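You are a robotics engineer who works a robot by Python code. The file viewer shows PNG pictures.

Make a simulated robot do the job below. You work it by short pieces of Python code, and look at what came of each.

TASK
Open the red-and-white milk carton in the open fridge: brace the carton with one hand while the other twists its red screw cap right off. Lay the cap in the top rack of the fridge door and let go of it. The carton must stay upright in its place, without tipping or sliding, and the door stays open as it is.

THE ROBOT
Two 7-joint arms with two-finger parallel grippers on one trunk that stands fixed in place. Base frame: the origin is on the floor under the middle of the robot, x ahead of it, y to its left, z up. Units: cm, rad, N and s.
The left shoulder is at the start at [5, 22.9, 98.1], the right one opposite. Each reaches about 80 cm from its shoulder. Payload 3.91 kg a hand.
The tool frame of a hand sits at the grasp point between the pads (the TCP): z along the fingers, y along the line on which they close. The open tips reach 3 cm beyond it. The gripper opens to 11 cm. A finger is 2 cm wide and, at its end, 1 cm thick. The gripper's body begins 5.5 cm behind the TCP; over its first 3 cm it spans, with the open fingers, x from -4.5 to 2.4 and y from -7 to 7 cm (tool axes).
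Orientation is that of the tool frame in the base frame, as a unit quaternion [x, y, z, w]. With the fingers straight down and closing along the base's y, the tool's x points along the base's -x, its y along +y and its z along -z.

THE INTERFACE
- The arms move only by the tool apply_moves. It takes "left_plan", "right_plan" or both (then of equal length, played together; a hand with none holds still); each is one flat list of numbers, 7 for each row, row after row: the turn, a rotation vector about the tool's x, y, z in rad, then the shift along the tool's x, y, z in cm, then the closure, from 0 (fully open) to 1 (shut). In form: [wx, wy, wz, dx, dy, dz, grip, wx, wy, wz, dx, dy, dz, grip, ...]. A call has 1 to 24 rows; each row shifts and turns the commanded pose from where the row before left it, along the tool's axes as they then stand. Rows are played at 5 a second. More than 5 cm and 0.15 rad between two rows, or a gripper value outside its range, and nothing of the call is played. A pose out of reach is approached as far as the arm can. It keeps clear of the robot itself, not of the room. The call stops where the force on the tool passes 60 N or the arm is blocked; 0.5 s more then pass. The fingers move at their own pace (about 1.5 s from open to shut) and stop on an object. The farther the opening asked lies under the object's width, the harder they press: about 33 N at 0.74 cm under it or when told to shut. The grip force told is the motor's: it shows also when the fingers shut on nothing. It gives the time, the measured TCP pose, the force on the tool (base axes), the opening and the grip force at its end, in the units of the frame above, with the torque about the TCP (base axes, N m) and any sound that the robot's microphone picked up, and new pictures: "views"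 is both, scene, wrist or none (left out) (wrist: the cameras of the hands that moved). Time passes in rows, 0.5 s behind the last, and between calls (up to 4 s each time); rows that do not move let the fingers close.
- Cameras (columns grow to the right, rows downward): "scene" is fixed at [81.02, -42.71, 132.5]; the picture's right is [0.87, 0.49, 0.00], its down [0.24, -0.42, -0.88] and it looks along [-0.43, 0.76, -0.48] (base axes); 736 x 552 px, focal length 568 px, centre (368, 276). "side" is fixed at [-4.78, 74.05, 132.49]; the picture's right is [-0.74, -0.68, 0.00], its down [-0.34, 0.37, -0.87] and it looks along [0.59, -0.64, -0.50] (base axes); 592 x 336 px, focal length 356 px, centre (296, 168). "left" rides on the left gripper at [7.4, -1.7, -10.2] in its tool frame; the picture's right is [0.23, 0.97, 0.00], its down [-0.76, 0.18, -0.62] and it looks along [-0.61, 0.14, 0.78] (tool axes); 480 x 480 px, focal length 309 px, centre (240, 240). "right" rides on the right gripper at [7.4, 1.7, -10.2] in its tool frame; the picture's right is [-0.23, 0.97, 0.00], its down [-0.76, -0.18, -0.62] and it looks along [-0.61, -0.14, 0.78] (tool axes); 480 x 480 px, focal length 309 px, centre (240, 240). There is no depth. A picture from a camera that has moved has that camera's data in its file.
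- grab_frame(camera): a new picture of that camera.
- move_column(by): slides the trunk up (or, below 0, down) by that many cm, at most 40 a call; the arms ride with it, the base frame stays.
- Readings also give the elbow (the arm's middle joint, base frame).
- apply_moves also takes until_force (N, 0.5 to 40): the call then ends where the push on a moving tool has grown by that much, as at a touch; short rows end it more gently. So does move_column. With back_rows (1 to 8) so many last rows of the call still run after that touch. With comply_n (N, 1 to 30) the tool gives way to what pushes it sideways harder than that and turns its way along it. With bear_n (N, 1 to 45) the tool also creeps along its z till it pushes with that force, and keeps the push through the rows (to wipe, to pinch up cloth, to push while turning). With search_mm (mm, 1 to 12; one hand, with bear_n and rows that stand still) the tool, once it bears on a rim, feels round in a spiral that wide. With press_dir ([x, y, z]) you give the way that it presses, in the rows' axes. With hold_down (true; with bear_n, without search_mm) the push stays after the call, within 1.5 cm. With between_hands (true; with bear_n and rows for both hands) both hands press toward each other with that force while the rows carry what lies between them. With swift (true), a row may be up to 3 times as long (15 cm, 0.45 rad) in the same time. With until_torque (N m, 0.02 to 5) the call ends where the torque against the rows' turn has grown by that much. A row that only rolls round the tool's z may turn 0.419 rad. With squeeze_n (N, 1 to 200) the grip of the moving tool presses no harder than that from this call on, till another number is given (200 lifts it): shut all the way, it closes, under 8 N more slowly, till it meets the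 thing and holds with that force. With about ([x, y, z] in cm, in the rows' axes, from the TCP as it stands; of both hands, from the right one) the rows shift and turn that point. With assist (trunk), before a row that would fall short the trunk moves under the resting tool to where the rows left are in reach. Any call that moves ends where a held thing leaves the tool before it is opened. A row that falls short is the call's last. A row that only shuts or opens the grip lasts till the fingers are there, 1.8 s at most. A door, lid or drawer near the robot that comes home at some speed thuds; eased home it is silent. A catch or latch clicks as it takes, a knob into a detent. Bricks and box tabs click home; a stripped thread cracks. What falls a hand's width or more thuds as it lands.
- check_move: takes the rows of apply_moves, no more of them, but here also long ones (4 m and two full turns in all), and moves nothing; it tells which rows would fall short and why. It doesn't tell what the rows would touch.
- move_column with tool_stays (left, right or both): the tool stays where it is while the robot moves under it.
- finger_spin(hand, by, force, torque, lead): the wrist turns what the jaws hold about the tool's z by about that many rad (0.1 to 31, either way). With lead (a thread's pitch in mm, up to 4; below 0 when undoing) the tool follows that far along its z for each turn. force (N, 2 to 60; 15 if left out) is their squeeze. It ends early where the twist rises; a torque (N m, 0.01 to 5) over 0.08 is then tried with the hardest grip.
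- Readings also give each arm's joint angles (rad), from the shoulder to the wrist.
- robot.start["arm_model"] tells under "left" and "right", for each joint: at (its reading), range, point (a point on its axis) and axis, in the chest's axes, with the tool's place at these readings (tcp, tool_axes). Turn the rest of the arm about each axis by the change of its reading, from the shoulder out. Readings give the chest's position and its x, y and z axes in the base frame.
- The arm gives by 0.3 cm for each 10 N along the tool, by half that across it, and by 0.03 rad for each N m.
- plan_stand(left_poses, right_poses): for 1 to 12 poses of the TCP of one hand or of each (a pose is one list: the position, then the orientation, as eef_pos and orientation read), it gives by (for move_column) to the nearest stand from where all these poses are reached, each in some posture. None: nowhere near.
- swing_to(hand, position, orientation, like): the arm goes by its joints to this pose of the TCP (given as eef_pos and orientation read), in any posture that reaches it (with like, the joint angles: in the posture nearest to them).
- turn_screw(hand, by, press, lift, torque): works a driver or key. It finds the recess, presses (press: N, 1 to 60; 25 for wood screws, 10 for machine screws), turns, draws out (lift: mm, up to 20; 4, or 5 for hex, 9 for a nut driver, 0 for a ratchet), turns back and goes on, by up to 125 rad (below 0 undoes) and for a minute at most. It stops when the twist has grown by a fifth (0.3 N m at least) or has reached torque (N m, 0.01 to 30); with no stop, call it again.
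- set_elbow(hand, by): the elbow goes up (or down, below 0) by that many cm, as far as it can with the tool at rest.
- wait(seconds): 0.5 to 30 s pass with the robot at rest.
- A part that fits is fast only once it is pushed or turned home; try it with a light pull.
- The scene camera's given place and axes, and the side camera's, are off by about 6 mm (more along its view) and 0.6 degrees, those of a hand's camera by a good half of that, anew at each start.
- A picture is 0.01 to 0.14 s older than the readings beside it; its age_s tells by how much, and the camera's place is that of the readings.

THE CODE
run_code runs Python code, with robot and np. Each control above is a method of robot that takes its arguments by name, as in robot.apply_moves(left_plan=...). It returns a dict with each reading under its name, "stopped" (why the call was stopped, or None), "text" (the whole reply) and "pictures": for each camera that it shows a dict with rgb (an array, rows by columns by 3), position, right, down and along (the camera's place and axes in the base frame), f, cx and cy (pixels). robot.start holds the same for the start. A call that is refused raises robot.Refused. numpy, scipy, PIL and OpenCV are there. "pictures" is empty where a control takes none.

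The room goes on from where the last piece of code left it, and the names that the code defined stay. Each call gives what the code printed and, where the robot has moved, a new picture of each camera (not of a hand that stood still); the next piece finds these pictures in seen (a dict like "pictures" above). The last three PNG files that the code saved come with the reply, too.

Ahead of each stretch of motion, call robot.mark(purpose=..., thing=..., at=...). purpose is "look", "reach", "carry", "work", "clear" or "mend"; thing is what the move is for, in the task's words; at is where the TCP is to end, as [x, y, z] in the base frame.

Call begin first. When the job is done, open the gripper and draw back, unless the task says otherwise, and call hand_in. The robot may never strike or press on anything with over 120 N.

Request:
begin()

```text
The code runs in /workdir/runs/start0.
time: 0.0
left_eef_pos: [38.61, 44.28, 115.03]
left_orientation: [-0.001, 1.0, 0.0, 0.0]
left_wrist_force: [-0.1, 0.2, -0.1]
left_torque: [-0.03, -0.01, 0.0]
left_opening: 10.98
left_grip_force: 0.1
left_joint angles: [-0.234, 2.374, 0.529, 1.131, 2.257, -2.011, 0.037]
left_elbow: [12.12, 43.51, 120.24]
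right_eef_pos: [34.99, 4.05, 119.62]
right_orientation: [0.001, 1.0, 0.0, -0.001]
right_wrist_force: [-0.2, -0.5, 0.1]
right_torque: [0.02, -0.03, 0.0]
right_opening: 11.01
right_grip_force: 0.1
right_joint angles: [2.609, -0.087, -1.801, 0.85, -0.555, 2.011, -2.089]
right_elbow: [21.04, -18.33, 124.62]
trunk travel left (down, up): [-20.1, 30.2]
chest position: [-0.02, 0.0, 98.13]
chest axes: [[1.0, 0.0, 0.0], [0.0, 1.0, 0.0], [0.0, 0.0, 1.0]]
at 0 s; pictures: scene, right, left, side
```

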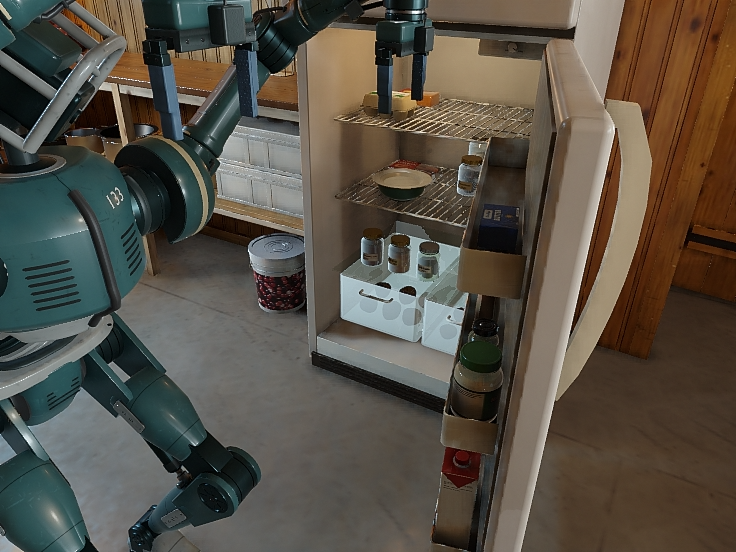

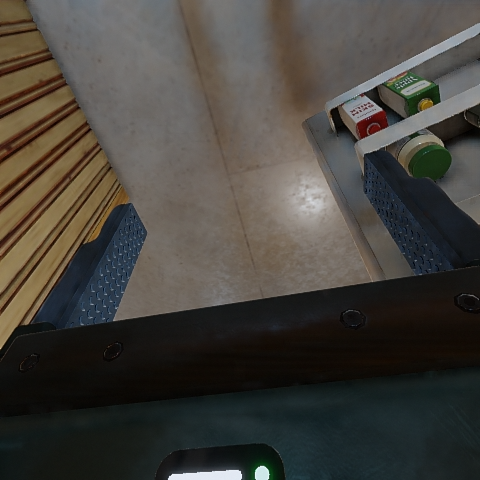

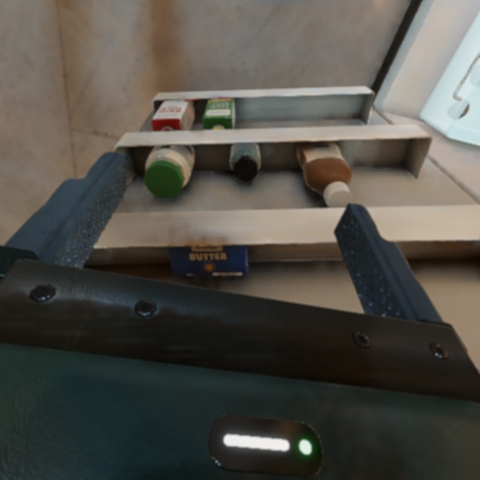

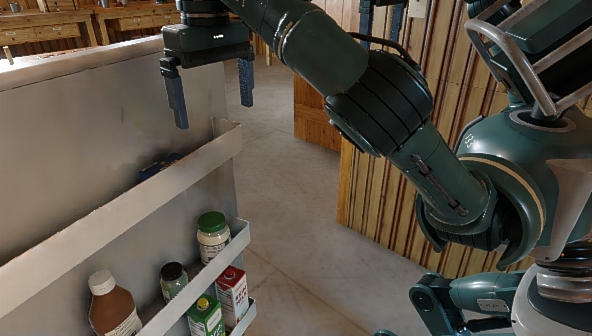

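```python
from PIL import Image
import pprint
S=robot.start
print(S.keys())
P=S['pictures']
for k,v in P.items():
    print(k,{a:(b if a!='rgb' else b.shape) for a,b in v.items()})
pprint.pprint(S['arm_model'])
def crop(p,box,scale,name):
    im=Image.fromarray(np.asarray(p['rgb']).astype('uint8')).crop(box)
    im=im.resize((int(im.width*scale),int(im.height*scale)),Image.LANCZOS); im.save(name)
crop(P['scene'],(400,300,560,552),4,'a.png')
crop(P['side'],(150,190,290,336),6,'b.png')
crop(P['right'],(300,40,480,200),5,'c.png')
```

```text
dict_keys(['stopped', 'text', 'time', 'left_eef_pos', 'left_orientation', 'left_wrist_force', 'left_torque', 'left_opening', 'left_grip_force', 'left_joint angles', 'left_elbow', 'right_eef_pos', 'right_orientation', 'right_wrist_force', 'right_torque', 'right_opening', 'right_grip_force', 'right_joint angles', 'right_elbow', 'trunk travel left (down, up)', 'chest position', 'chest axes', 'pictures', 'arm_model'])
scene {'position': array([ 81.02, -42.71, 132.5 ]), 'right': array([0.87  , 0.4931, 0.    ]), 'down': array([ 0.2387, -0.4212, -0.875 ]), 'along': array([-0.4314,  0.7612, -0.4842]), 'f': 568.0, 'cx': 368.0, 'cy': 276.0, 'age_s': 0.022, 'rgb': (552, 736, 3)}
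right {'position': array([ 27.53,   5.9 , 129.77]), 'right': array([2.287e-01, 9.735e-01, 8.000e-04]), 'down': array([ 0.761 , -0.1793,  0.6236]), 'along': array([ 0.6072, -0.142 , -0.7818]), 'f': 309.2, 'cx': 240.0, 'cy': 240.0, 'age_s': 0.048, 'rgb': (480, 480, 3)}
left {'position': array([ 30.98,  42.64, 125.17]), 'right': array([-2.282e-01,  9.736e-01, -9.000e-04]), 'down': array([0.7603, 0.1788, 0.6245]), 'along': array([ 0.6082,  0.1418, -0.7809]), 'f': 309.2, 'cx': 240.0, 'cy': 240.0, 'age_s': 0.029, 'rgb': (480, 480, 3)}
side {'position': array([ -4.78,  74.05, 132.49]), 'right': array([-0.7366, -0.6764,  0.    ]), 'down': array([-0.3389,  0.369 , -0.8654]), 'along': array([ 0.5853, -0.6375, -0.501 ]), 'f': 356.5, 'cx': 296.0, 'cy': 168.0, 'age_s': 0.035, 'rgb': (336, 592, 3)}
{'left': {'at': [-0.23318,
                 2.37452,
                 0.52814,
                 1.13045,
                 2.25741,
                 -2.0101,
                 0.03735],
          'axis': [[0.0, -1.0, 0.0],
                   [0.9729, 0.0, -0.2311],
                   [-0.1664, -0.6941, -0.7004],
                   [0.3518, 0.6218, -0.6997],
                   [-0.9042, 0.0323, -0.4258],
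                   [-0.0357, -0.9994, -0.0001],
                   [-0.0007, 0.0, 1.0]],
          'point': [[5.0, 16.46, 0.0],
                    [5.0, 22.9, 0.0],
                    [6.55, 29.35, 6.51],
                    [12.0, 43.69, 21.99],
                    [20.2, 44.95, 27.23],
                    [38.64, 44.29, 35.92],
                    [38.65, 44.29, 30.42]],
          'range': [[-1.15192, 2.96706],
                    [-0.40143, 2.56563],
                    [-2.56563, 2.56563],
                    [0.03491, 2.51327],
                    [-2.86234, 2.86234],
                    [-2.00713, 2.00713],
                    [-3.00197, 3.00197]],
          'slides': [False, False, False, False, False, False, False],
          'tcp': [38.66, 44.29, 16.92],
          'tool_axes': [[-1.0, -0.0016, -0.0007],
                        [-0.0016, 1.0, 0.0],
                        [0.0007, 0.0, -1.0]]},
 'right': {'at': [2.60997,
                  -0.08692,
                  -1.80118,
                  0.8491,
                  -0.55449,
                  2.00992,
                  -2.08916],
           'axis': [[0.0, -1.0, 0.0],
                    [0.862, 0.0, -0.5069],
                    [0.505, 0.0868, 0.8588],
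                    [-0.8493, 0.2274, 0.4764],
                    [0.4492, 0.7855, 0.4257],
                    [-0.8681, 0.4964, 0.0],
                    [0.0004, 0.0005, -1.0]],
           'point': [[5.0, -16.46, 0.0],
                     [5.0, -22.9, 0.0],
                     [9.7, -22.09, 7.99],
                     [20.96, -18.27, 26.24],
                     [25.83, -11.88, 31.87],
                     [34.99, 4.14, 40.56],
                     [34.99, 4.15, 35.06]],
           'range': [[-1.15192, 2.96706],
                     [-0.40143, 2.56563],
                     [-2.56563, 2.56563],
                     [0.03491, 2.51327],
                     [-2.86234, 2.86234],
                     [-2.00713, 2.00713],
                     [-3.00197, 3.00197]],
           'slides': [False, False, False, False, False, False, False],
           'tcp': [35.0, 4.16, 21.56],
           'tool_axes': [[-1.0, 0.0011, -0.0004],
                         [0.0011, 1.0, 0.0005],
                         [0.0004, 0.0005, -1.0]]}}
at 0 s; pictures: a.png, b.png, c.png
```

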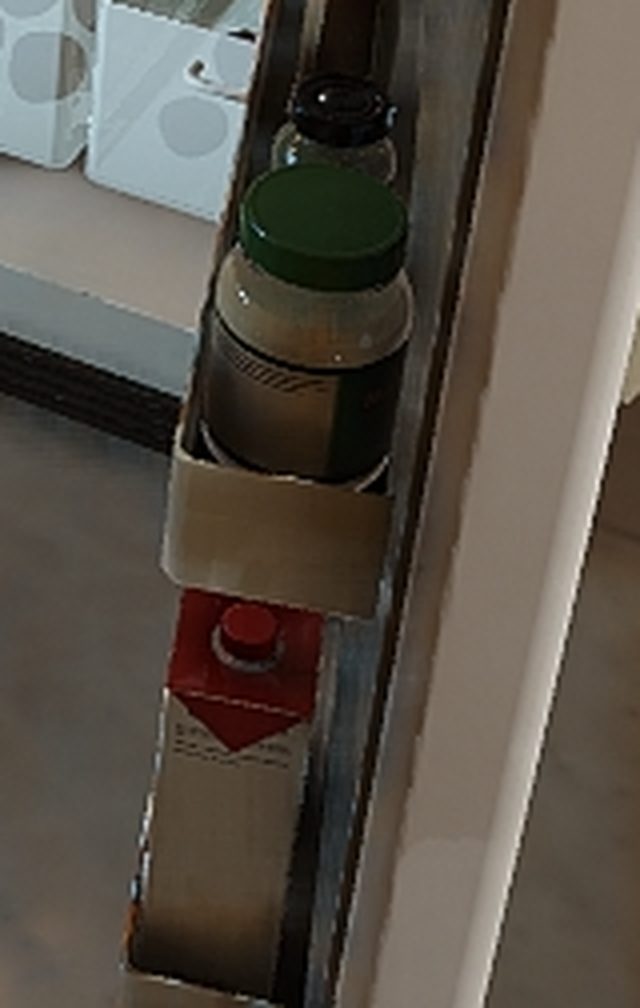

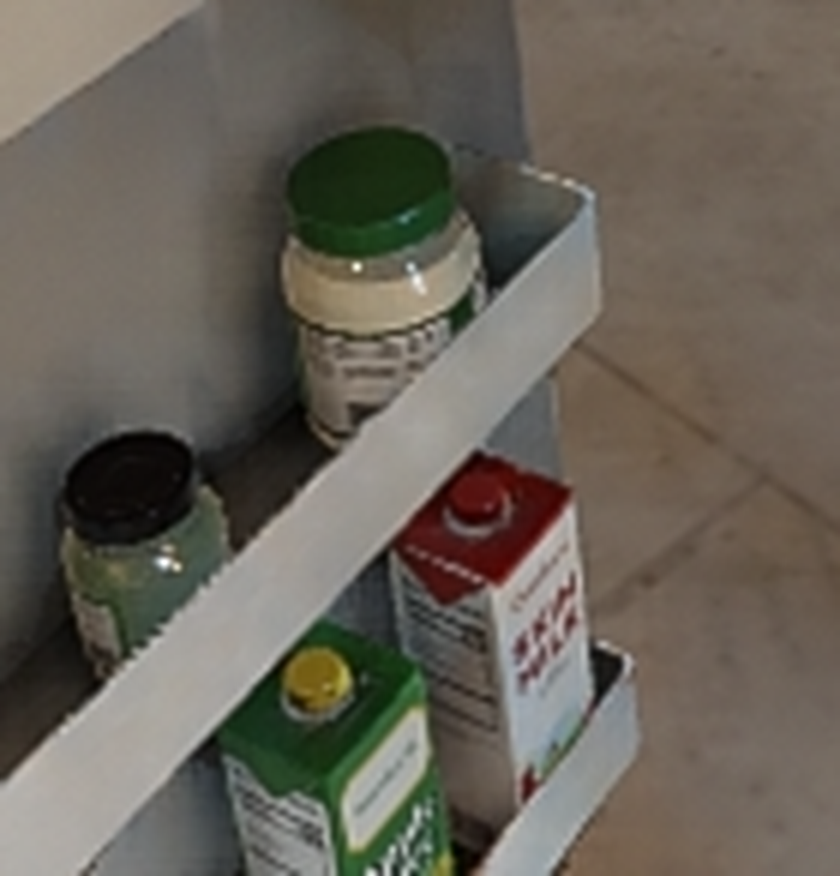

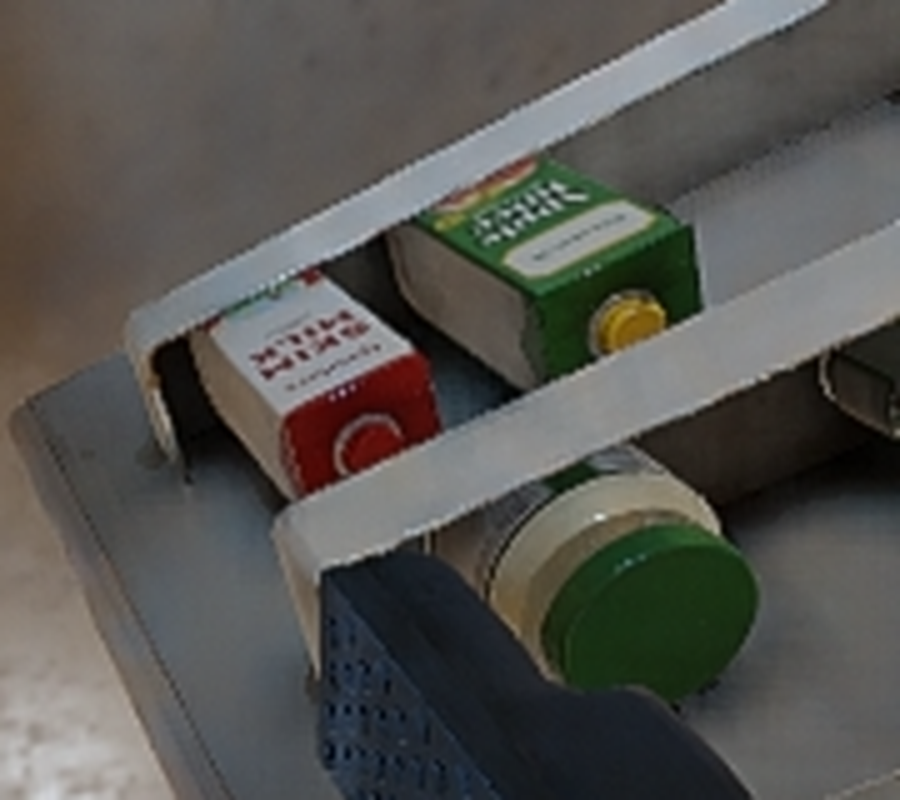

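```python
from PIL import ImageDraw
def cropg(p,box,scale,name,step=10,pts=None,gain=1.0):
    a=np.asarray(p['rgb']).astype(float)
    if gain!=1.0: a=255*(a/255)**(1/gain)
    im=Image.fromarray(a.clip(0,255).astype('uint8')).crop(box)
    im=im.resize((int(im.width*scale),int(im.height*scale)),Image.BICUBIC)
    d=ImageDraw.Draw(im)
    for x in range((box[0]//step+1)*step,box[2],step):
        X=(x-box[0])*scale; d.line([(X,0),(X,8)],fill='yellow'); d.text((X+2,8),str(x),fill='yellow')
    for y in range((box[1]//step+1)*step,box[3],step):
        Y=(y-box[1])*scale; d.line([(0,Y),(8,Y)],fill='yellow'); d.text((10,Y-4),str(y),fill='yellow')
    if pts is not None:
        for q in pts:
            X=(q[0]-box[0])*scale;Y=(q[1]-box[1])*scale
            d.ellipse([X-2,Y-2,X+2,Y+2],outline='cyan')
    im.save(name)
def ray(p,u,v):
    d=p['along']+p['right']*(u-p['cx'])/p['f']+p['down']*(v-p['cy'])/p['f']
    return np.array(p['position'],float),d/np.linalg.norm(d)
def proj(p,X):
    d=np.array(X,float)-p['position']
    z=d@p['along']
    return np.array([p['cx']+p['f']*(d@p['right'])/z,p['cy']+p['f']*(d@p['down'])/z])
def tri(obs):
    A=np.zeros((3,3));b=np.zeros(3)
    for p,u,v in obs:
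        o,d=ray(p,u,v);M=np.eye(3)-np.outer(d,d);A+=M;b+=M@o
    X=np.linalg.solve(A,b)
    return X,[np.round(proj(p,X)-[u,v],1) for p,u,v in obs]
np.set_printoptions(precision=2,suppress=True)
print('cap',tri([(P['scene'],400+250/4,300+622/4),(P['side'],150+478/6,190+490/6),(P['right'],300+375/5,40+450/5)]))
print('green lid',tri([(P['scene'],400+325/4,300+212/4),(P['side'],150+370/6,190+178/6),(P['right'],300+660/5,40+622/5),(P['left'],163,180)]))
cropg(P['left'],(100,70,280,210),5,'a.png')
cropg(P['scene'],(440,120,560,320),5,'b.png')
cropg(P['side'],(120,100,270,220),6,'c.png')
```

```text
cap (array([59.88, 31.62, 54.01]), [array([ 5.5, -2.4]), array([1.6, 0.2]), array([-1.9, -2. ])])
green lid (array([59.9 , 35.06, 75.02]), [array([ 4.8, -3.2]), array([1.5, 0.6]), array([-2.5, -2.5]), array([-0.4,  0.7])])
at 0 s; pictures: a.png, b.png, c.png
```

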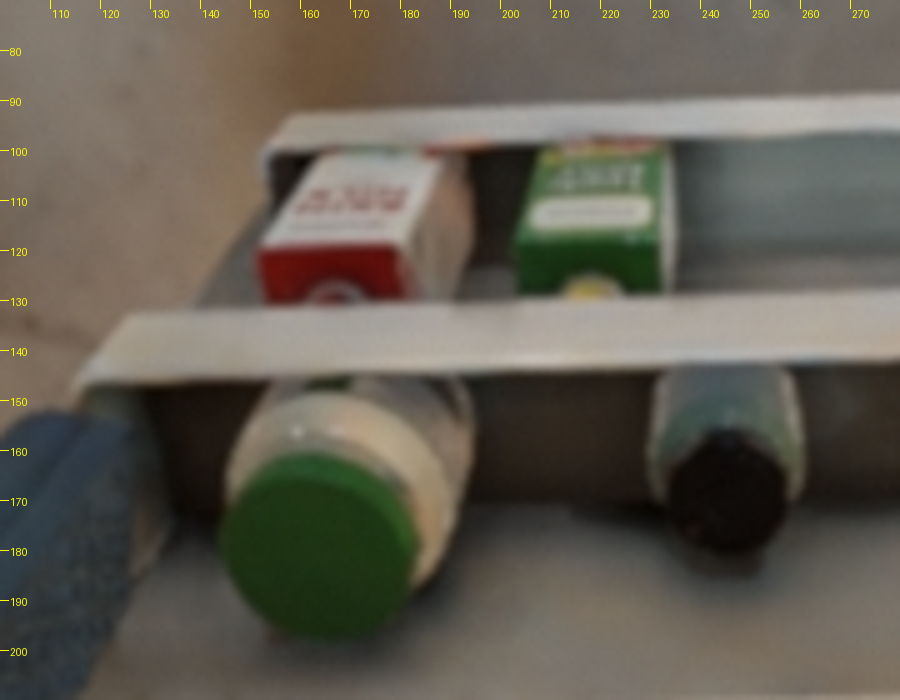

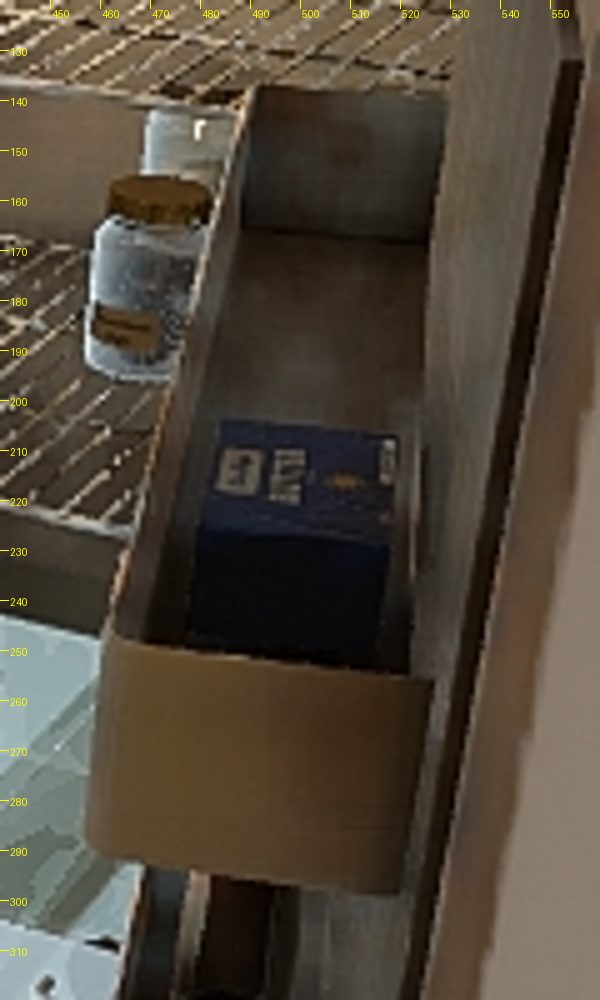

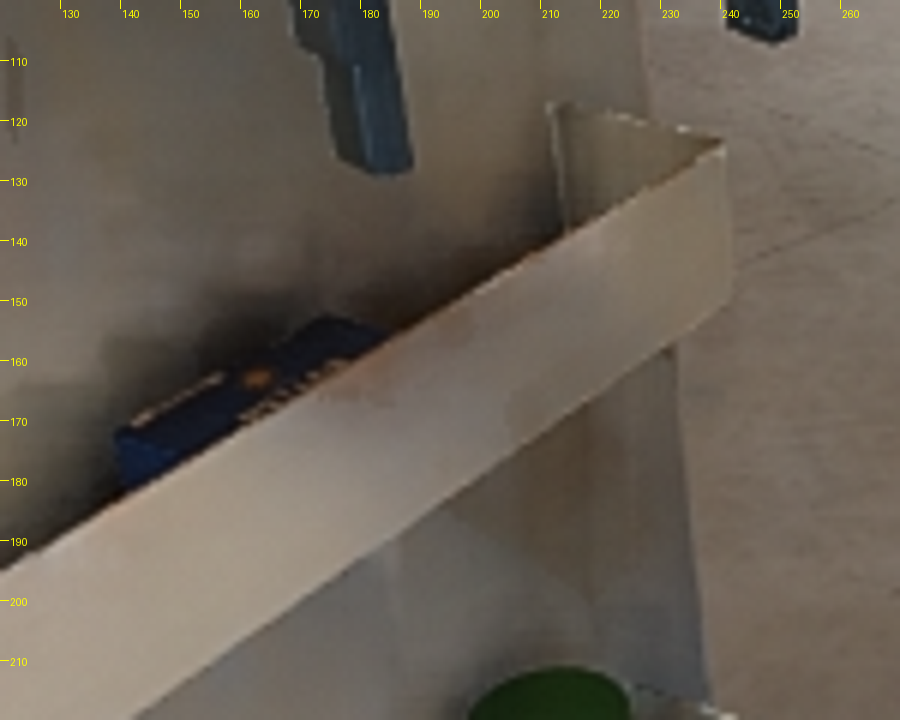

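```python
from scipy.optimize import least_squares
from scipy.spatial.transform import Rotation as Rot
OBS={
'cap':dict(scene=(462.5,455.5),side=(229.7,271.7),right=(375,130)),
'glid':dict(scene=(481.2,353),side=(211.7,219.7),right=(432,164.4),left=(163.5,181.5)),
'T_ft':dict(scene=(461,246.5),side=(240.8,123.5)),
'T_fb':dict(scene=(457,290),side=(242.5,150)),
'T_bt':dict(scene=(526.5,255.5),side=(212,117)),
'M_ft':dict(scene=(444,413.5),side=(249.2,221.7),right=(363.5,154.4),left=(115,147.5)),
'M_fb':dict(scene=(441,444.8),side=(250.2,243),right=(354.7,142.7),left=(125.5,133)),
'B_ft':dict(scene=(431,542),side=(255.5,299.7),right=(328.5,110.5),left=(152,100.3)),
'B_fb':dict(side=(256.7,313.7),right=(325.5,103.5),left=(158,92.8)),
'C_f0':dict(scene=(441.7,472),side=(245.4,271.7),right=(356.6,123),left=(151.5,120)),
'C_f1':dict(side=(232,287.5),right=(384,110),left=(179,119)),
'J_f0':dict(side=(220.5,301.5),right=(407,98.5),left=(203.5,117.7)),
'J_f1':dict(side=(205,321),right=(437.5,83.5),left=(232.5,116.3)),
'Jcap':dict(side=(203,302),right=(427,105)),
'blid':dict(scene=(486.5,324),side=(171.7,269),left=(246,170)),
'but0':dict(scene=(518,228.5),side=(174,152.5)),
'but1':dict(scene=(520,206.5),side=(139,171.5)),
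}
def corr(p,x):
    q=dict(p);R=Rot.from_rotvec(x[:3]).as_matrix()
    for k in('right','down','along'):q[k]=R@p[k]
    q['position']=p['position']+x[3:6];return q
cams=['scene','side','right','left'];names=list(OBS)
X0=np.array([tri([(P[c],*uv) for c,uv in OBS[n].items()])[0] for n in names])
def res(x):
    r=[];C={}
    for i,c in enumerate(cams):
        s=1 if i<2 else .55
        C[c]=corr(P[c],x[6*i:6*i+6]);r+=list(x[6*i:6*i+3]/(0.007*s))+list(x[6*i+3:6*i+6]/(0.45*s))
    X=x[24:].reshape(-1,3)
    for n,Xn in zip(names,X):
        for c,uv in OBS[n].items(): r+=list((proj(C[c],Xn)-uv)/0.7)
    return np.array(r)
sol=least_squares(res,np.r_[np.zeros(24),X0.ravel()],loss='soft_l1')
CC={c:corr(P[c],sol.x[6*i:6*i+6]) for i,c in enumerate(cams)}
print(sol.x[:24].reshape(4,6)*[57,57,57,1,1,1])
PT=dict(zip(names,sol.x[24:].reshape(-1,3)))
for n in names: print(n,PT[n],[np.round(proj(CC[c],PT[n])-uv,1) for c,uv in OBS[n].items()])
```

```text
[[ 0.43 -0.66  0.09  0.25  0.24  0.2 ]
 [ 0.02  0.02 -0.09  0.04  0.   -0.17]
 [-0.05  0.34 -0.02 -0.03 -0.07 -0.04]
 [ 0.02 -0.03 -0.09 -0.05  0.    0.03]]
cap [60.05 31.93 53.89] [array([-0.3,  0. ]), array([-0. ,  0.2]), array([0.1, 0.4])]
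glid [60.05 35.24 75.01] [array([-0.1, -0.3]), array([0. , 0.1]), array([-0.4,  0.1]), array([0.2, 0.1])]
T_ft [58.17 24.8  98.89] [array([ 0., -0.]), array([0., 0.])]
T_fb [58.16 25.   91.9 ] [array([-0.1,  0. ]), array([-0.1, -0.1])]
T_bt [66.64 26.91 98.83] [array([ 0.1, -0.1]), array([0.2, 0.1])]
M_ft [58.28 24.72 68.91] [array([ 0.3, -0. ]), array([-0.1,  0.7]), array([0.6, 0.5]), array([-0.8, -1.1])]
M_fb [58.26 24.84 61.84] [array([0.2, 0.1]), array([ 0.2, -1.2]), array([ 0. , -0.7]), array([0.2, 0.1])]
B_ft [58.33 24.65 36.93] [array([0.1, 0.1]), array([ 0.1, -0.1]), array([ 0.4, -0.2]), array([-0.2, -0. ])]
B_fb [57.98 24.98 30.65] [array([-0.1, -0.1]), array([-0.2, -0.7]), array([0. , 0.4])]
C_f0 [57.87 27.93 52.3 ] [array([ 0.2, -0.2]), array([0.1, 0.3]), array([-0.3,  0.3]), array([-0. , -0.2])]
C_f1 [56.15 34.28 52.44] [array([ 0.2, -0.3]), array([-0.2,  0.1]), array([ 0.8, -0.1])]
J_f0 [54.72 39.5  52.29] [array([-0. ,  0.1]), array([ 0.1, -0.1]), array([-0.2,  0.1])]
J_f1 [52.91 45.92 52.24] [array([-0.4, -0.2]), array([-0.1, -0.3]), array([-0.1,  0. ])]
Jcap [56.73 43.43 53.97] [array([0.2, 0.1]), array([0.1, 0.1])]
blid [56.29 49.69 71.23] [array([-0.5,  0.2]), array([-0.2, -0.1]), array([0.1, 0.3])]
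but0 [61.64 41.06 96.16] [array([-0.,  0.]), array([-0.1, -0. ])]
but1 [59.26 50.21 96.26] [array([ 0.1, -0. ]), array([0.1, 0.1])]
at 0 s; pictures: none, as the robot has not moved
```

```python
AM=S['arm_model']
def fk(hand,q,chest=np.array([0,0,98.13]),full=False):
    m=AM[hand];R=np.eye(3);t=np.zeros(3);pts=[]
    for i in range(7):
        a=np.array(m['axis'][i]);a=a/np.linalg.norm(a);p=np.array(m['point'][i])
        pts.append(R@p+t+chest)
        Ri=Rot.from_rotvec(a*(q[i]-m['at'][i])).as_matrix()
        t=R@(p-Ri@p)+t;R=R@Ri
    pos=R@np.array(m['tcp'])+t+chest;Rt=R@np.array(m['tool_axes']).T
    return (pos,Rt,np.array(pts)) if full else (pos,Rt)
for h in('left','right'):
    q=np.array(AM[h]['at'])
    for e in(0.035,0.1,0.2,0.3,0.4,0.6):
        q[3]=e;p,R,pts=fk(h,q,full=True);print(h,e,np.linalg.norm(pts[5]-pts[1]).round(2),np.linalg.norm(p-pts[5]).round(2))
def ori(yaw,pitch,camup=True,roll=0):
    y,p=np.radians([yaw,pitch]);z=np.array([np.cos(y)*np.cos(p),np.sin(y)*np.cos(p),-np.sin(p)])
    x=np.array([np.cos(y)*np.sin(p),np.sin(y)*np.sin(p),np.cos(p)])
    if not camup:x=-x
    R=np.c_[x,np.cross(z,x),z]
    return R@Rot.from_rotvec([0,0,np.radians(roll)]).as_matrix()
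def pose(p,R): return list(map(float,p))+list(map(float,Rot.from_matrix(R).as_quat()))
for cu in(True,False):
  for yaw in(15,25,35,45):
    R=ori(yaw,20,cu);tip=np.array([58.7,31.65,49.5])
    r=robot.plan_stand(right_poses=[pose(tip-3*R[:,2],R)])
    print(cu,yaw,r['text'])
cropg(P['scene'],(120,0,290,150),6,'a.png',gain=1.5)
cropg(P['scene'],(350,0,460,130),7,'b.png',gain=1.5)
cropg(P['side'],(140,0,280,140),7,'c.png',gain=1.5)
```

```text
left 0.035 61.06 19.0
left 0.1 61.12 19.0
left 0.2 61.09 19.0
left 0.3 60.91 19.0
left 0.4 60.58 19.0
left 0.6 59.46 19.0
right 0.035 61.06 19.0
right 0.1 61.12 19.0
right 0.2 61.09 19.0
right 0.3 60.91 19.0
right 0.4 60.58 19.0
right 0.6 59.46 19.0
True 15 by: None
True 25 by: None
True 35 by: None
True 45 by: None
False 15 by: None
False 25 by: None
False 35 by: None
False 45 by: None
at 0 s; pictures: scene, side, a.png, b.png, c.png
```

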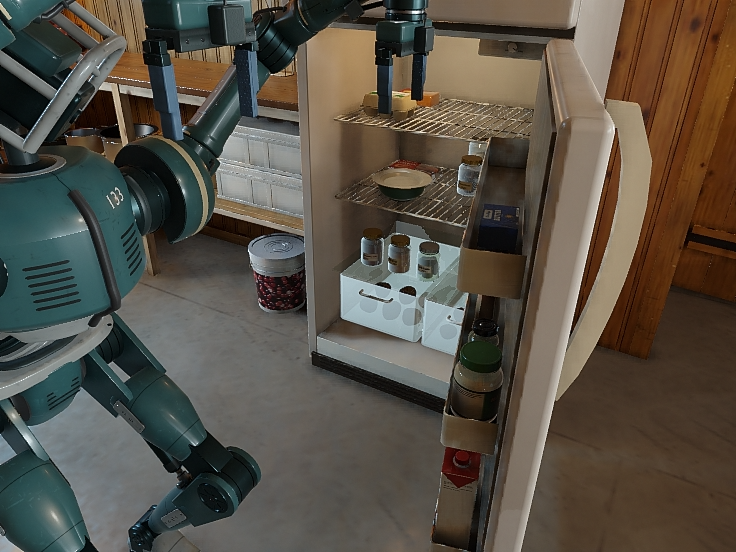

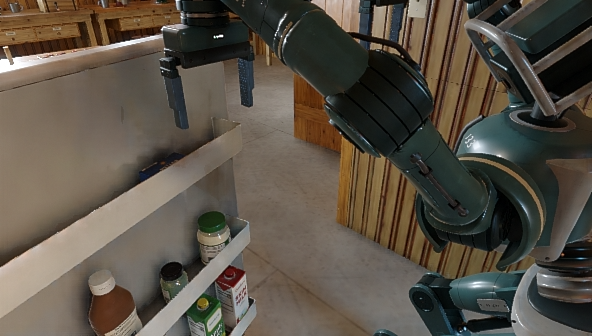

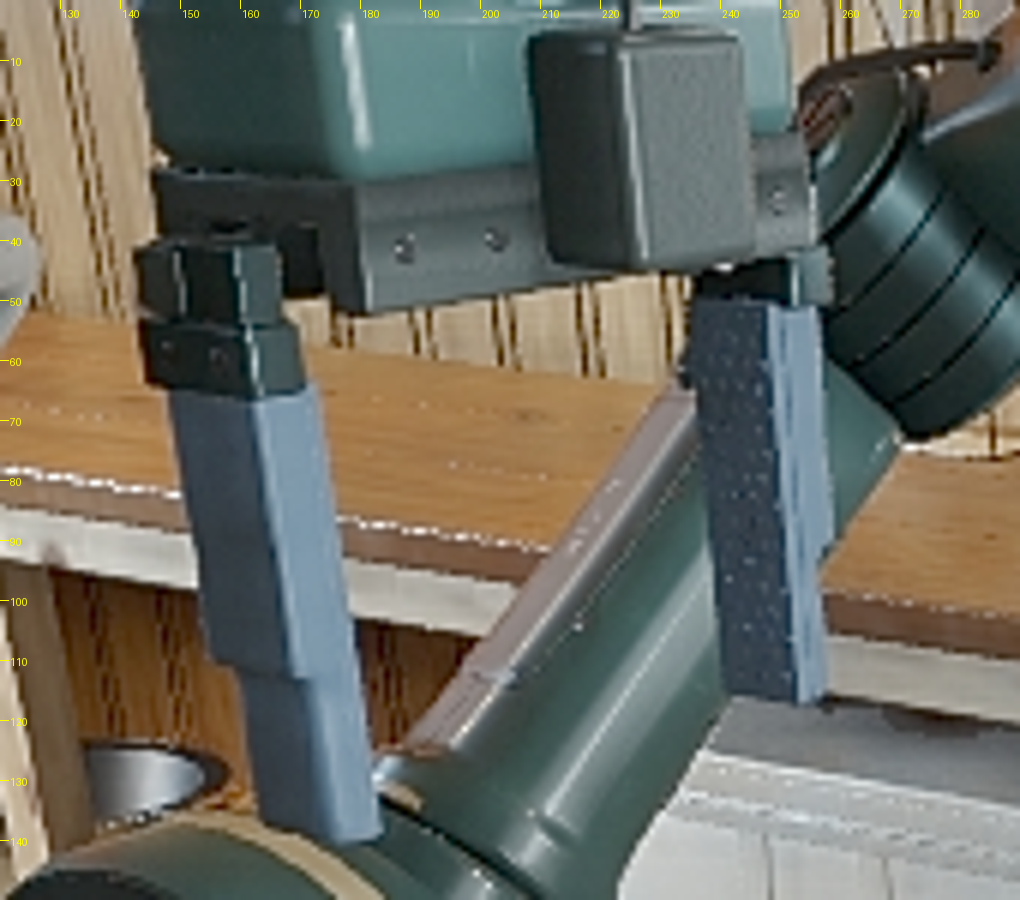

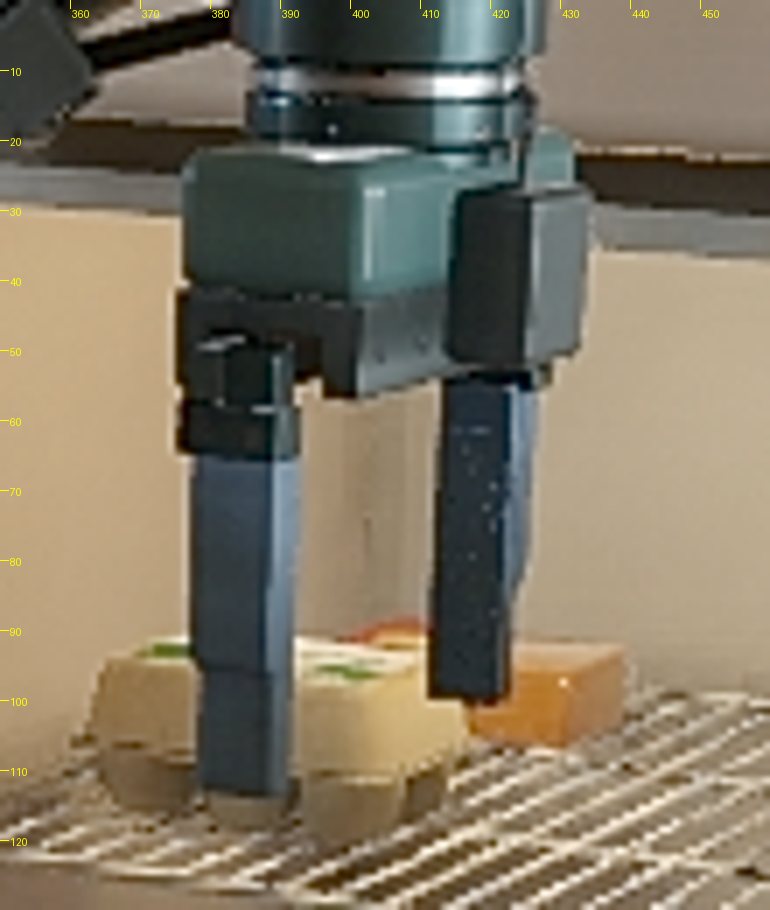

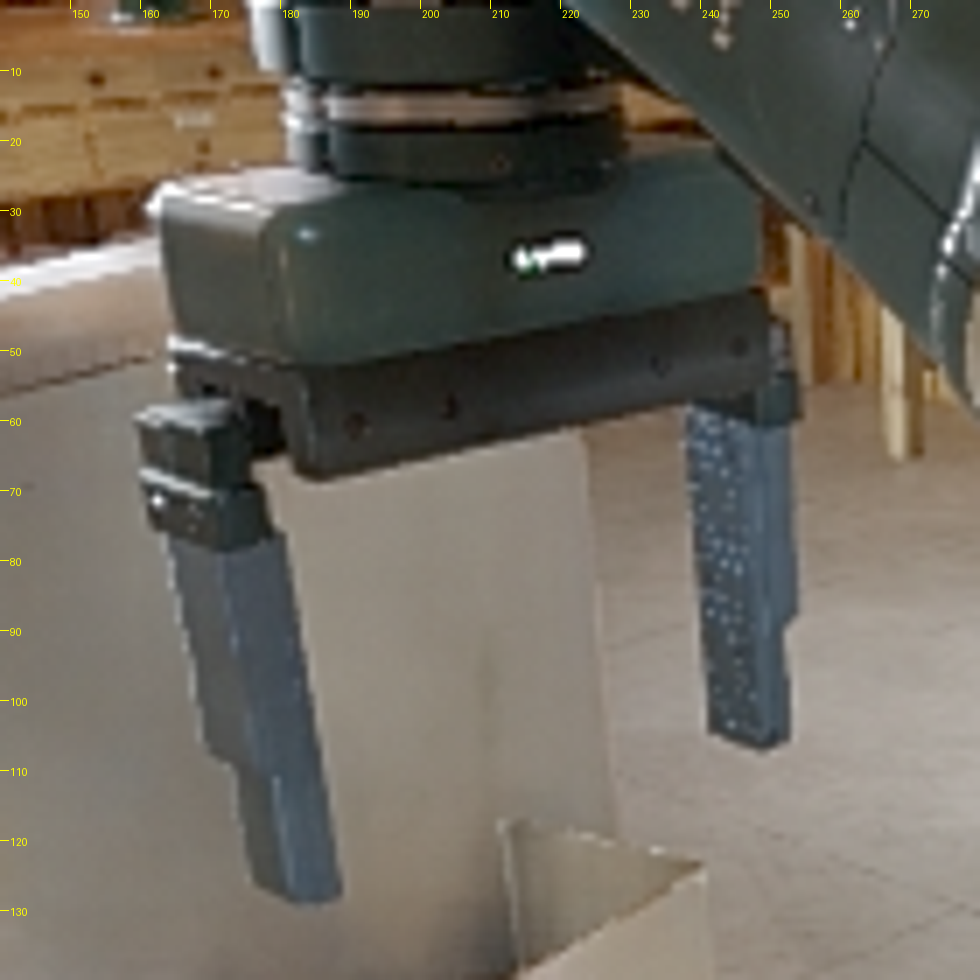

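```python
import time
sh=np.array([5,-22.9,78.03])
tip=np.array([58.7,31.65,50.5]);d=(tip-sh);L=np.linalg.norm(d);d/=L
yaw=np.degrees(np.arctan2(d[1],d[0]));pit=np.degrees(np.arcsin(-d[2]));print(L,yaw,pit)
for cu in(True,False):
  for r_ in(70,74,76,77,78,79,80):
    R=ori(yaw,pit,cu);t=time.time()
    r=robot.plan_stand(right_poses=[pose(sh+d*r_,R)])
    print(cu,r_,r['text'],round(time.time()-t,1))
def rel(p0,R0,p1,R1,g):
    return list(Rot.from_matrix(R0.T@R1).as_rotvec())+list(R0.T@(np.array(p1)-p0))+[g]
p0=np.array(S['right_eef_pos']);R0=Rot.from_quat(S['right_orientation']).as_matrix()
for r_ in(74,77,78,79,80):
    r=robot.check_move(right_plan=[float(x) for x in rel(p0,R0,sh+d*r_+[0,0,20.1],ori(yaw,pit,False),0)])
    print(r_,r['text'])
```

```text
81.34674793745599 45.449888329757826 19.781115364328947
True 70 by: -20.0 0.2
True 74 by: -20.0 0.1
True 76 by: -20.0 0.2
True 77 by: -20.0 0.1
True 78 by: None 0.1
True 79 by: None 0.2
True 80 by: None 0.2
False 70 by: -20.0 0.2
False 74 by: -20.0 0.1
False 76 by: -20.0 0.2
False 77 by: -20.0 0.1
False 78 by: None 0.1
False 79 by: None 0.2
False 80 by: None 0.1
74 right hand would fall short: row 1 (row 1: joint 5 at its end (1 is at the shoulder); short by 3.7 cm and 0.105 rad; another posture of the arm reaches the last pose; with assist the robot looks for a place from which the rows are in reach)
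77 right hand would fall short: row 1 (row 1: joint 2, 5 at its end (1 is at the shoulder); short by 3.1 cm and 0.087 rad; another posture of the arm reaches the last pose; with assist the robot looks for a place from which the rows are in reach)
78 right hand would fall short: row 1 (row 1: joint 2, 5 at its end (1 is at the shoulder); short by 3.0 cm and 0.07 rad; the last pose is in reach with the trunk moved by -10.0 cm; with assist the robot looks for a place from which the rows are in reach)
79 right hand would fall short: row 1 (row 1: joint 2, 5 at its end (1 is at the shoulder); short by 2.5 cm and 0.07 rad; the last pose is in reach with the trunk moved by -5.0 cm; with assist the robot looks for a place from which the rows are in reach)
80 right hand would fall short: row 1 (row 1: joint 2, 5 at its end (1 is at the shoulder); short by 3.2 cm and 0.07 rad; the last pose is in reach with the trunk moved by -15.0 cm; with assist the robot looks for a place from which the rows are in reach)
at 0 s; pictures: scene, side
```

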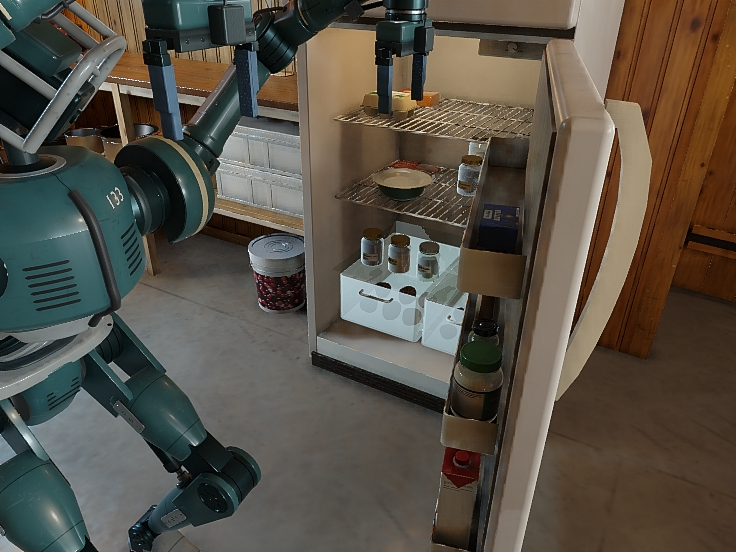

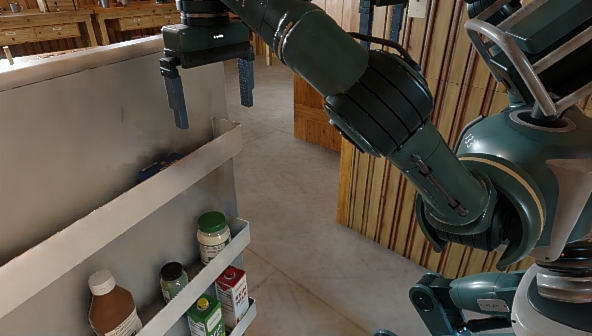

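```python
import itertools
def boxedges(lo,hi):
    c=np.array(list(itertools.product(*zip(lo,hi))));E=[]
    for i in range(8):
        for j in range(i):
            if (c[i]!=c[j]).sum()==1:E.append((c[i],c[j]))
    return E
def ring(r,z,n=24,c=(0,0)):
    a=np.linspace(0,2*np.pi,n+1);p=np.c_[c[0]+r*np.cos(a),c[1]+r*np.sin(a),np.full(n+1,z)];return list(zip(p[:-1],p[1:]))
def hand_boxes(op):
    h=op/2;B=[]
    for s in(1,-1):
        for (z0,z1,t,w) in((0.5,3,1.0,1),(-5.5,0.5,1.4,1),(-6.7,-4.3,1.5,1.15)):
            y=sorted([s*h,s*(h+t)]);B.append(([-w,y[0],z0],[w,y[1],z1]))
    B.append(([-2.4,-6,-11],[2.4,6,-5.5]));B.append(([-4.5,-1.4,-10],[-2.4,1.4,-6]))
    return B
def overlay(p,box,scale,name,segs,gain=1.4,col='yellow'):
    a=255*(np.asarray(p['rgb']).astype(float)/255)**(1/gain)
    im=Image.fromarray(a.astype('uint8')).crop(box);im=im.resize((int(im.width*scale),int(im.height*scale)),Image.BICUBIC);d=ImageDraw.Draw(im)
    for A,B in segs:
        if (A-p['position'])@p['along']<0.5 or (B-p['position'])@p['along']<0.5: continue
        a_=(proj(p,A)-box[:2])*scale;b_=(proj(p,B)-box[:2])*scale;d.line([tuple(a_),tuple(b_)],fill=col)
    im.save(name)
def hand_segs(pos,R,op,hand):
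    E=[]
    for lo,hi in hand_boxes(op):E+=boxedges(lo,hi)
    E+=ring(3.2,-11)+ring(3.2,-13.5)+ring(3.7,-13.5)+ring(3.7,-16)
    c=np.array([7.4,-1.7 if hand=='left' else 1.7,-10.2]);E+=boxedges(c-.15,c+.15)
    return [(pos+R@a,pos+R@b) for a,b in E]
def cur(r,h): return np.array(r[h+'_eef_pos'],float),Rot.from_quat(r[h+'_orientation']).as_matrix()
sg=hand_segs(*cur(S,'left'),11,'left')+hand_segs(*cur(S,'right'),11,'right')
overlay(CC['scene'],(120,0,290,150),6,'a.png',sg)
overlay(CC['scene'],(320,0,460,130),7,'b.png',sg)
overlay(CC['side'],(140,0,280,140),7,'c.png',sg)
```

```text
at 0 s; pictures: a.png, b.png, c.png
```

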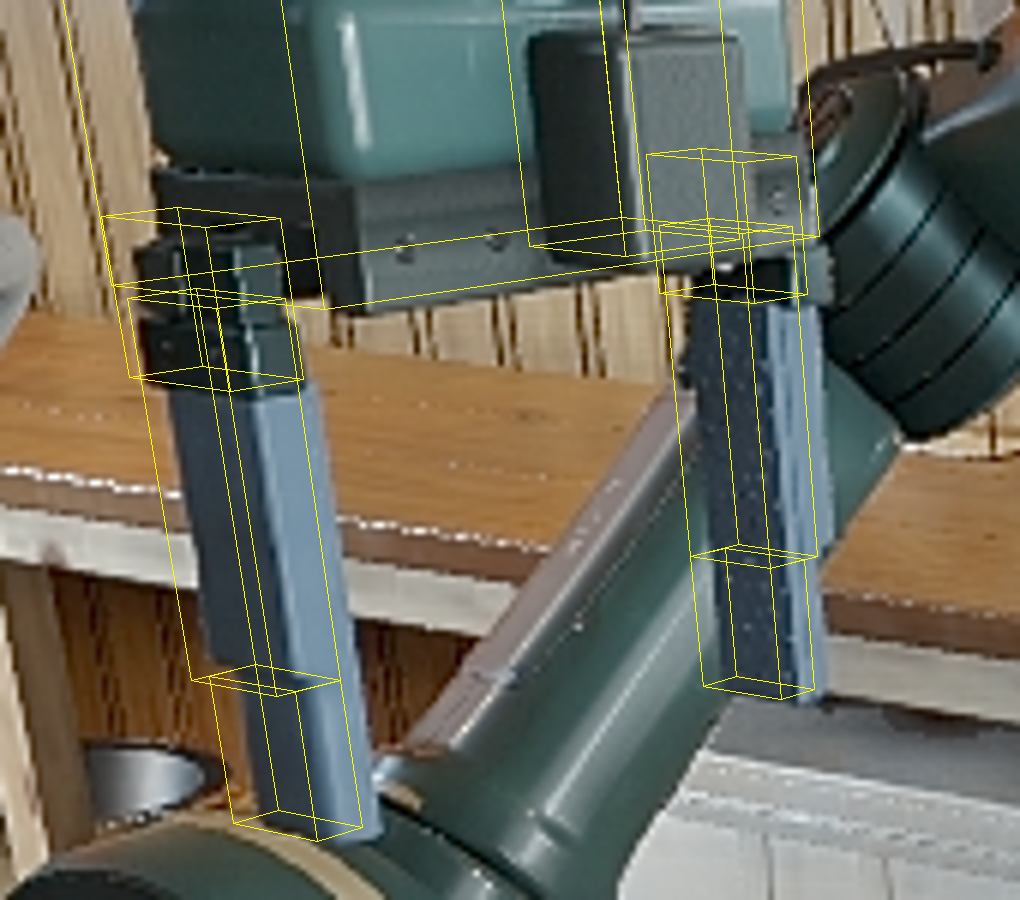

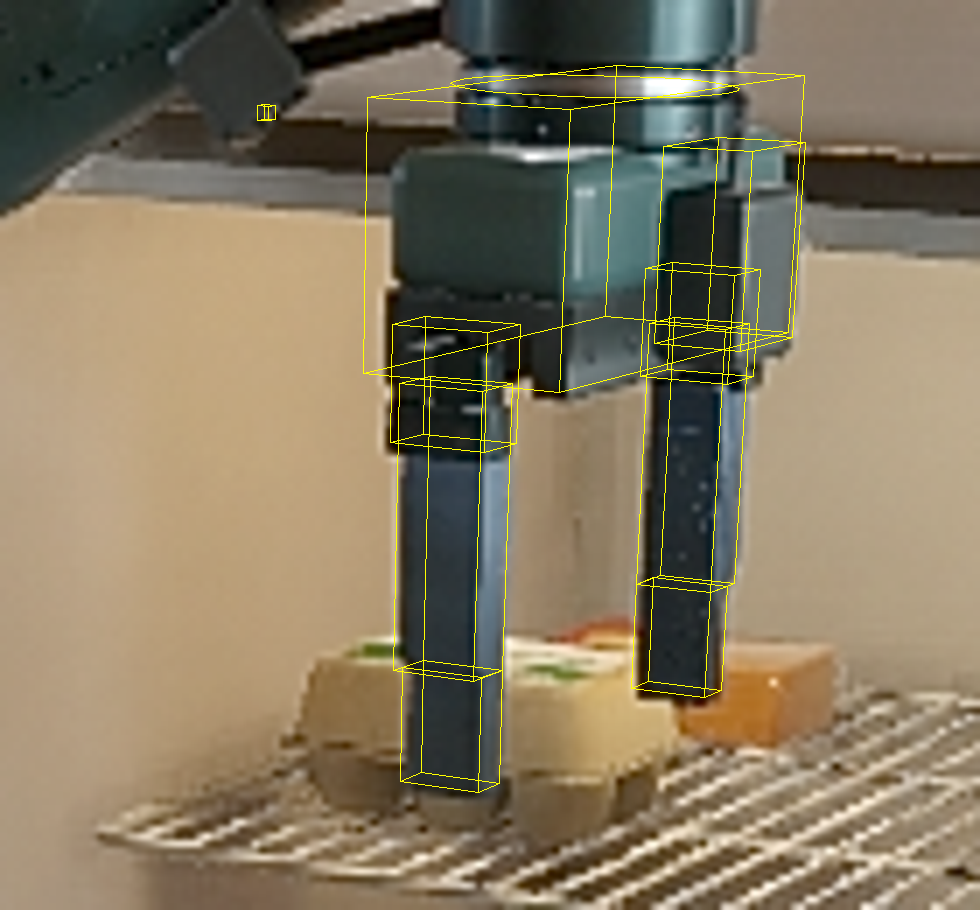

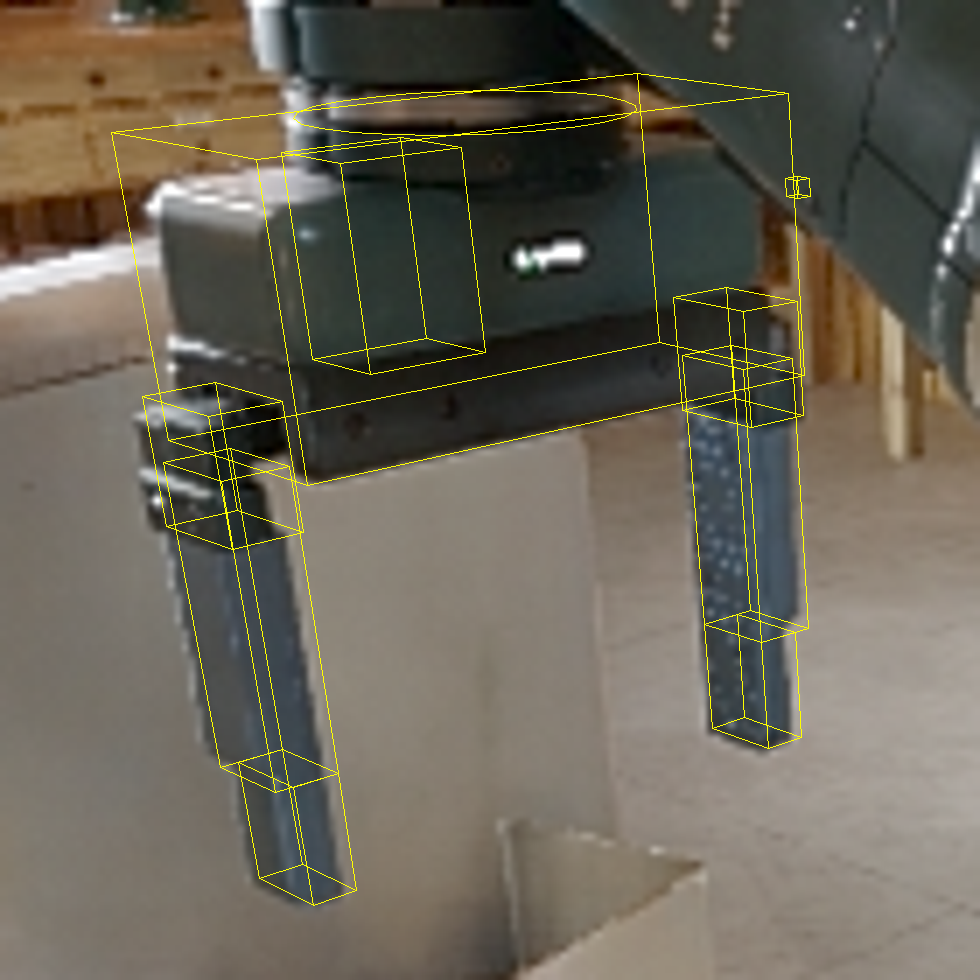

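```python
KN=[]
for c,h,s,off in(('scene','right',-1,(4.0,0.7)),('scene','right',1,(2.8,1.4)),('scene','left',-1,(0,0.7)),('scene','left',1,(0,0.9)),('side','left',1,(-1.1,0)),('side','left',-1,(-0.4,0))):
    p,R=cur(S,h);X=p+R@np.array([0,6*s,3]);KN.append((c,X,proj(CC[c],X)+off))
def res2(x):
    r=list(res(x))
    for c,X,uv in KN:
        i=cams.index(c);r+=list((proj(corr(P[c],x[6*i:6*i+6]),X)-uv)/0.7)
    return np.array(r)
sol=least_squares(res2,sol.x,loss='soft_l1')
CC={c:corr(P[c],sol.x[6*i:6*i+6]) for i,c in enumerate(cams)}
print(sol.x[:24].reshape(4,6)*[57,57,57,1,1,1]);print(res2(sol.x)[-12:]*.7)
PT=dict(zip(names,sol.x[24:].reshape(-1,3)))
def onz(p,u,v,z):
    o,d=ray(p,u,v);return o+d*(z-o[2])/d[2]
a=onz(CC['left'],125.5,133,PT['M_fb'][2]);b=onz(CC['left'],418,124.5,PT['M_fb'][2]);print(a,b)
TH=np.arctan2(-(b-a)[0],(b-a)[1]);print(np.degrees(TH))
RD=Rot.from_rotvec([0,0,TH]).as_matrix()
for n in names: print(n,PT[n],RD.T@PT[n])
cropg(P['scene'],(432,438,492,498),16,'a.png',gain=1.8,step=5)
cropg(P['side'],(208,258,256,300),20,'b.png',gain=1.5,step=5)
cropg(P['scene'],(320,60,540,360),3.5,'c.png',step=20)
```

```text
[[ 0.47 -0.67 -0.07  0.15 -0.39  0.4 ]
 [ 0.03  0.03 -0.09 -0.07 -0.05 -0.13]
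 [-0.11  0.37 -0.05 -0.04 -0.13 -0.04]
 [-0.01 -0.02 -0.13 -0.06 -0.04  0.03]]
[-0.26  0.19 -0.31 -0.43  0.68  0.1   0.27 -0.07  0.44  0.09 -0.22  0.1 ]
[58.27 24.64 61.7 ] [43.09 82.32 61.7 ]
14.74671513854026
cap [60.08 31.79 53.74] [66.19 15.45 53.74]
glid [60.07 35.13 74.93] [67.03 18.69 74.93]
T_ft [58.11 24.72 98.89] [62.48  9.11 98.89]
T_fb [58.12 24.89 91.87] [62.54  9.28 91.87]
T_bt [66.64 26.82 98.83] [71.27  8.97 98.83]
M_ft [58.28 24.57 68.8 ] [62.61  8.93 68.8 ]
M_fb [58.27 24.69 61.7 ] [62.63  9.05 61.7 ]
B_ft [58.35 24.48 36.71] [62.66  8.82 36.71]
B_fb [58.   24.82 30.45] [62.41  9.24 30.45]
C_f0 [57.88 27.78 52.14] [63.05 12.13 52.14]
C_f1 [56.17 34.15 52.29] [63.01 18.73 52.29]
J_f0 [54.74 39.38 52.14] [62.96 24.15 52.14]
J_f1 [52.93 45.81 52.08] [62.85 30.83 52.08]
Jcap [56.76 43.31 53.81] [65.91 27.44 53.81]
blid [56.31 49.61 71.16] [67.08 33.64 71.16]
but0 [61.65 40.99 96.17] [70.06 23.94 96.17]
but1 [59.29 50.15 96.28] [70.1  33.41 96.28]
at 0 s; pictures: a.png, b.png, c.png
```

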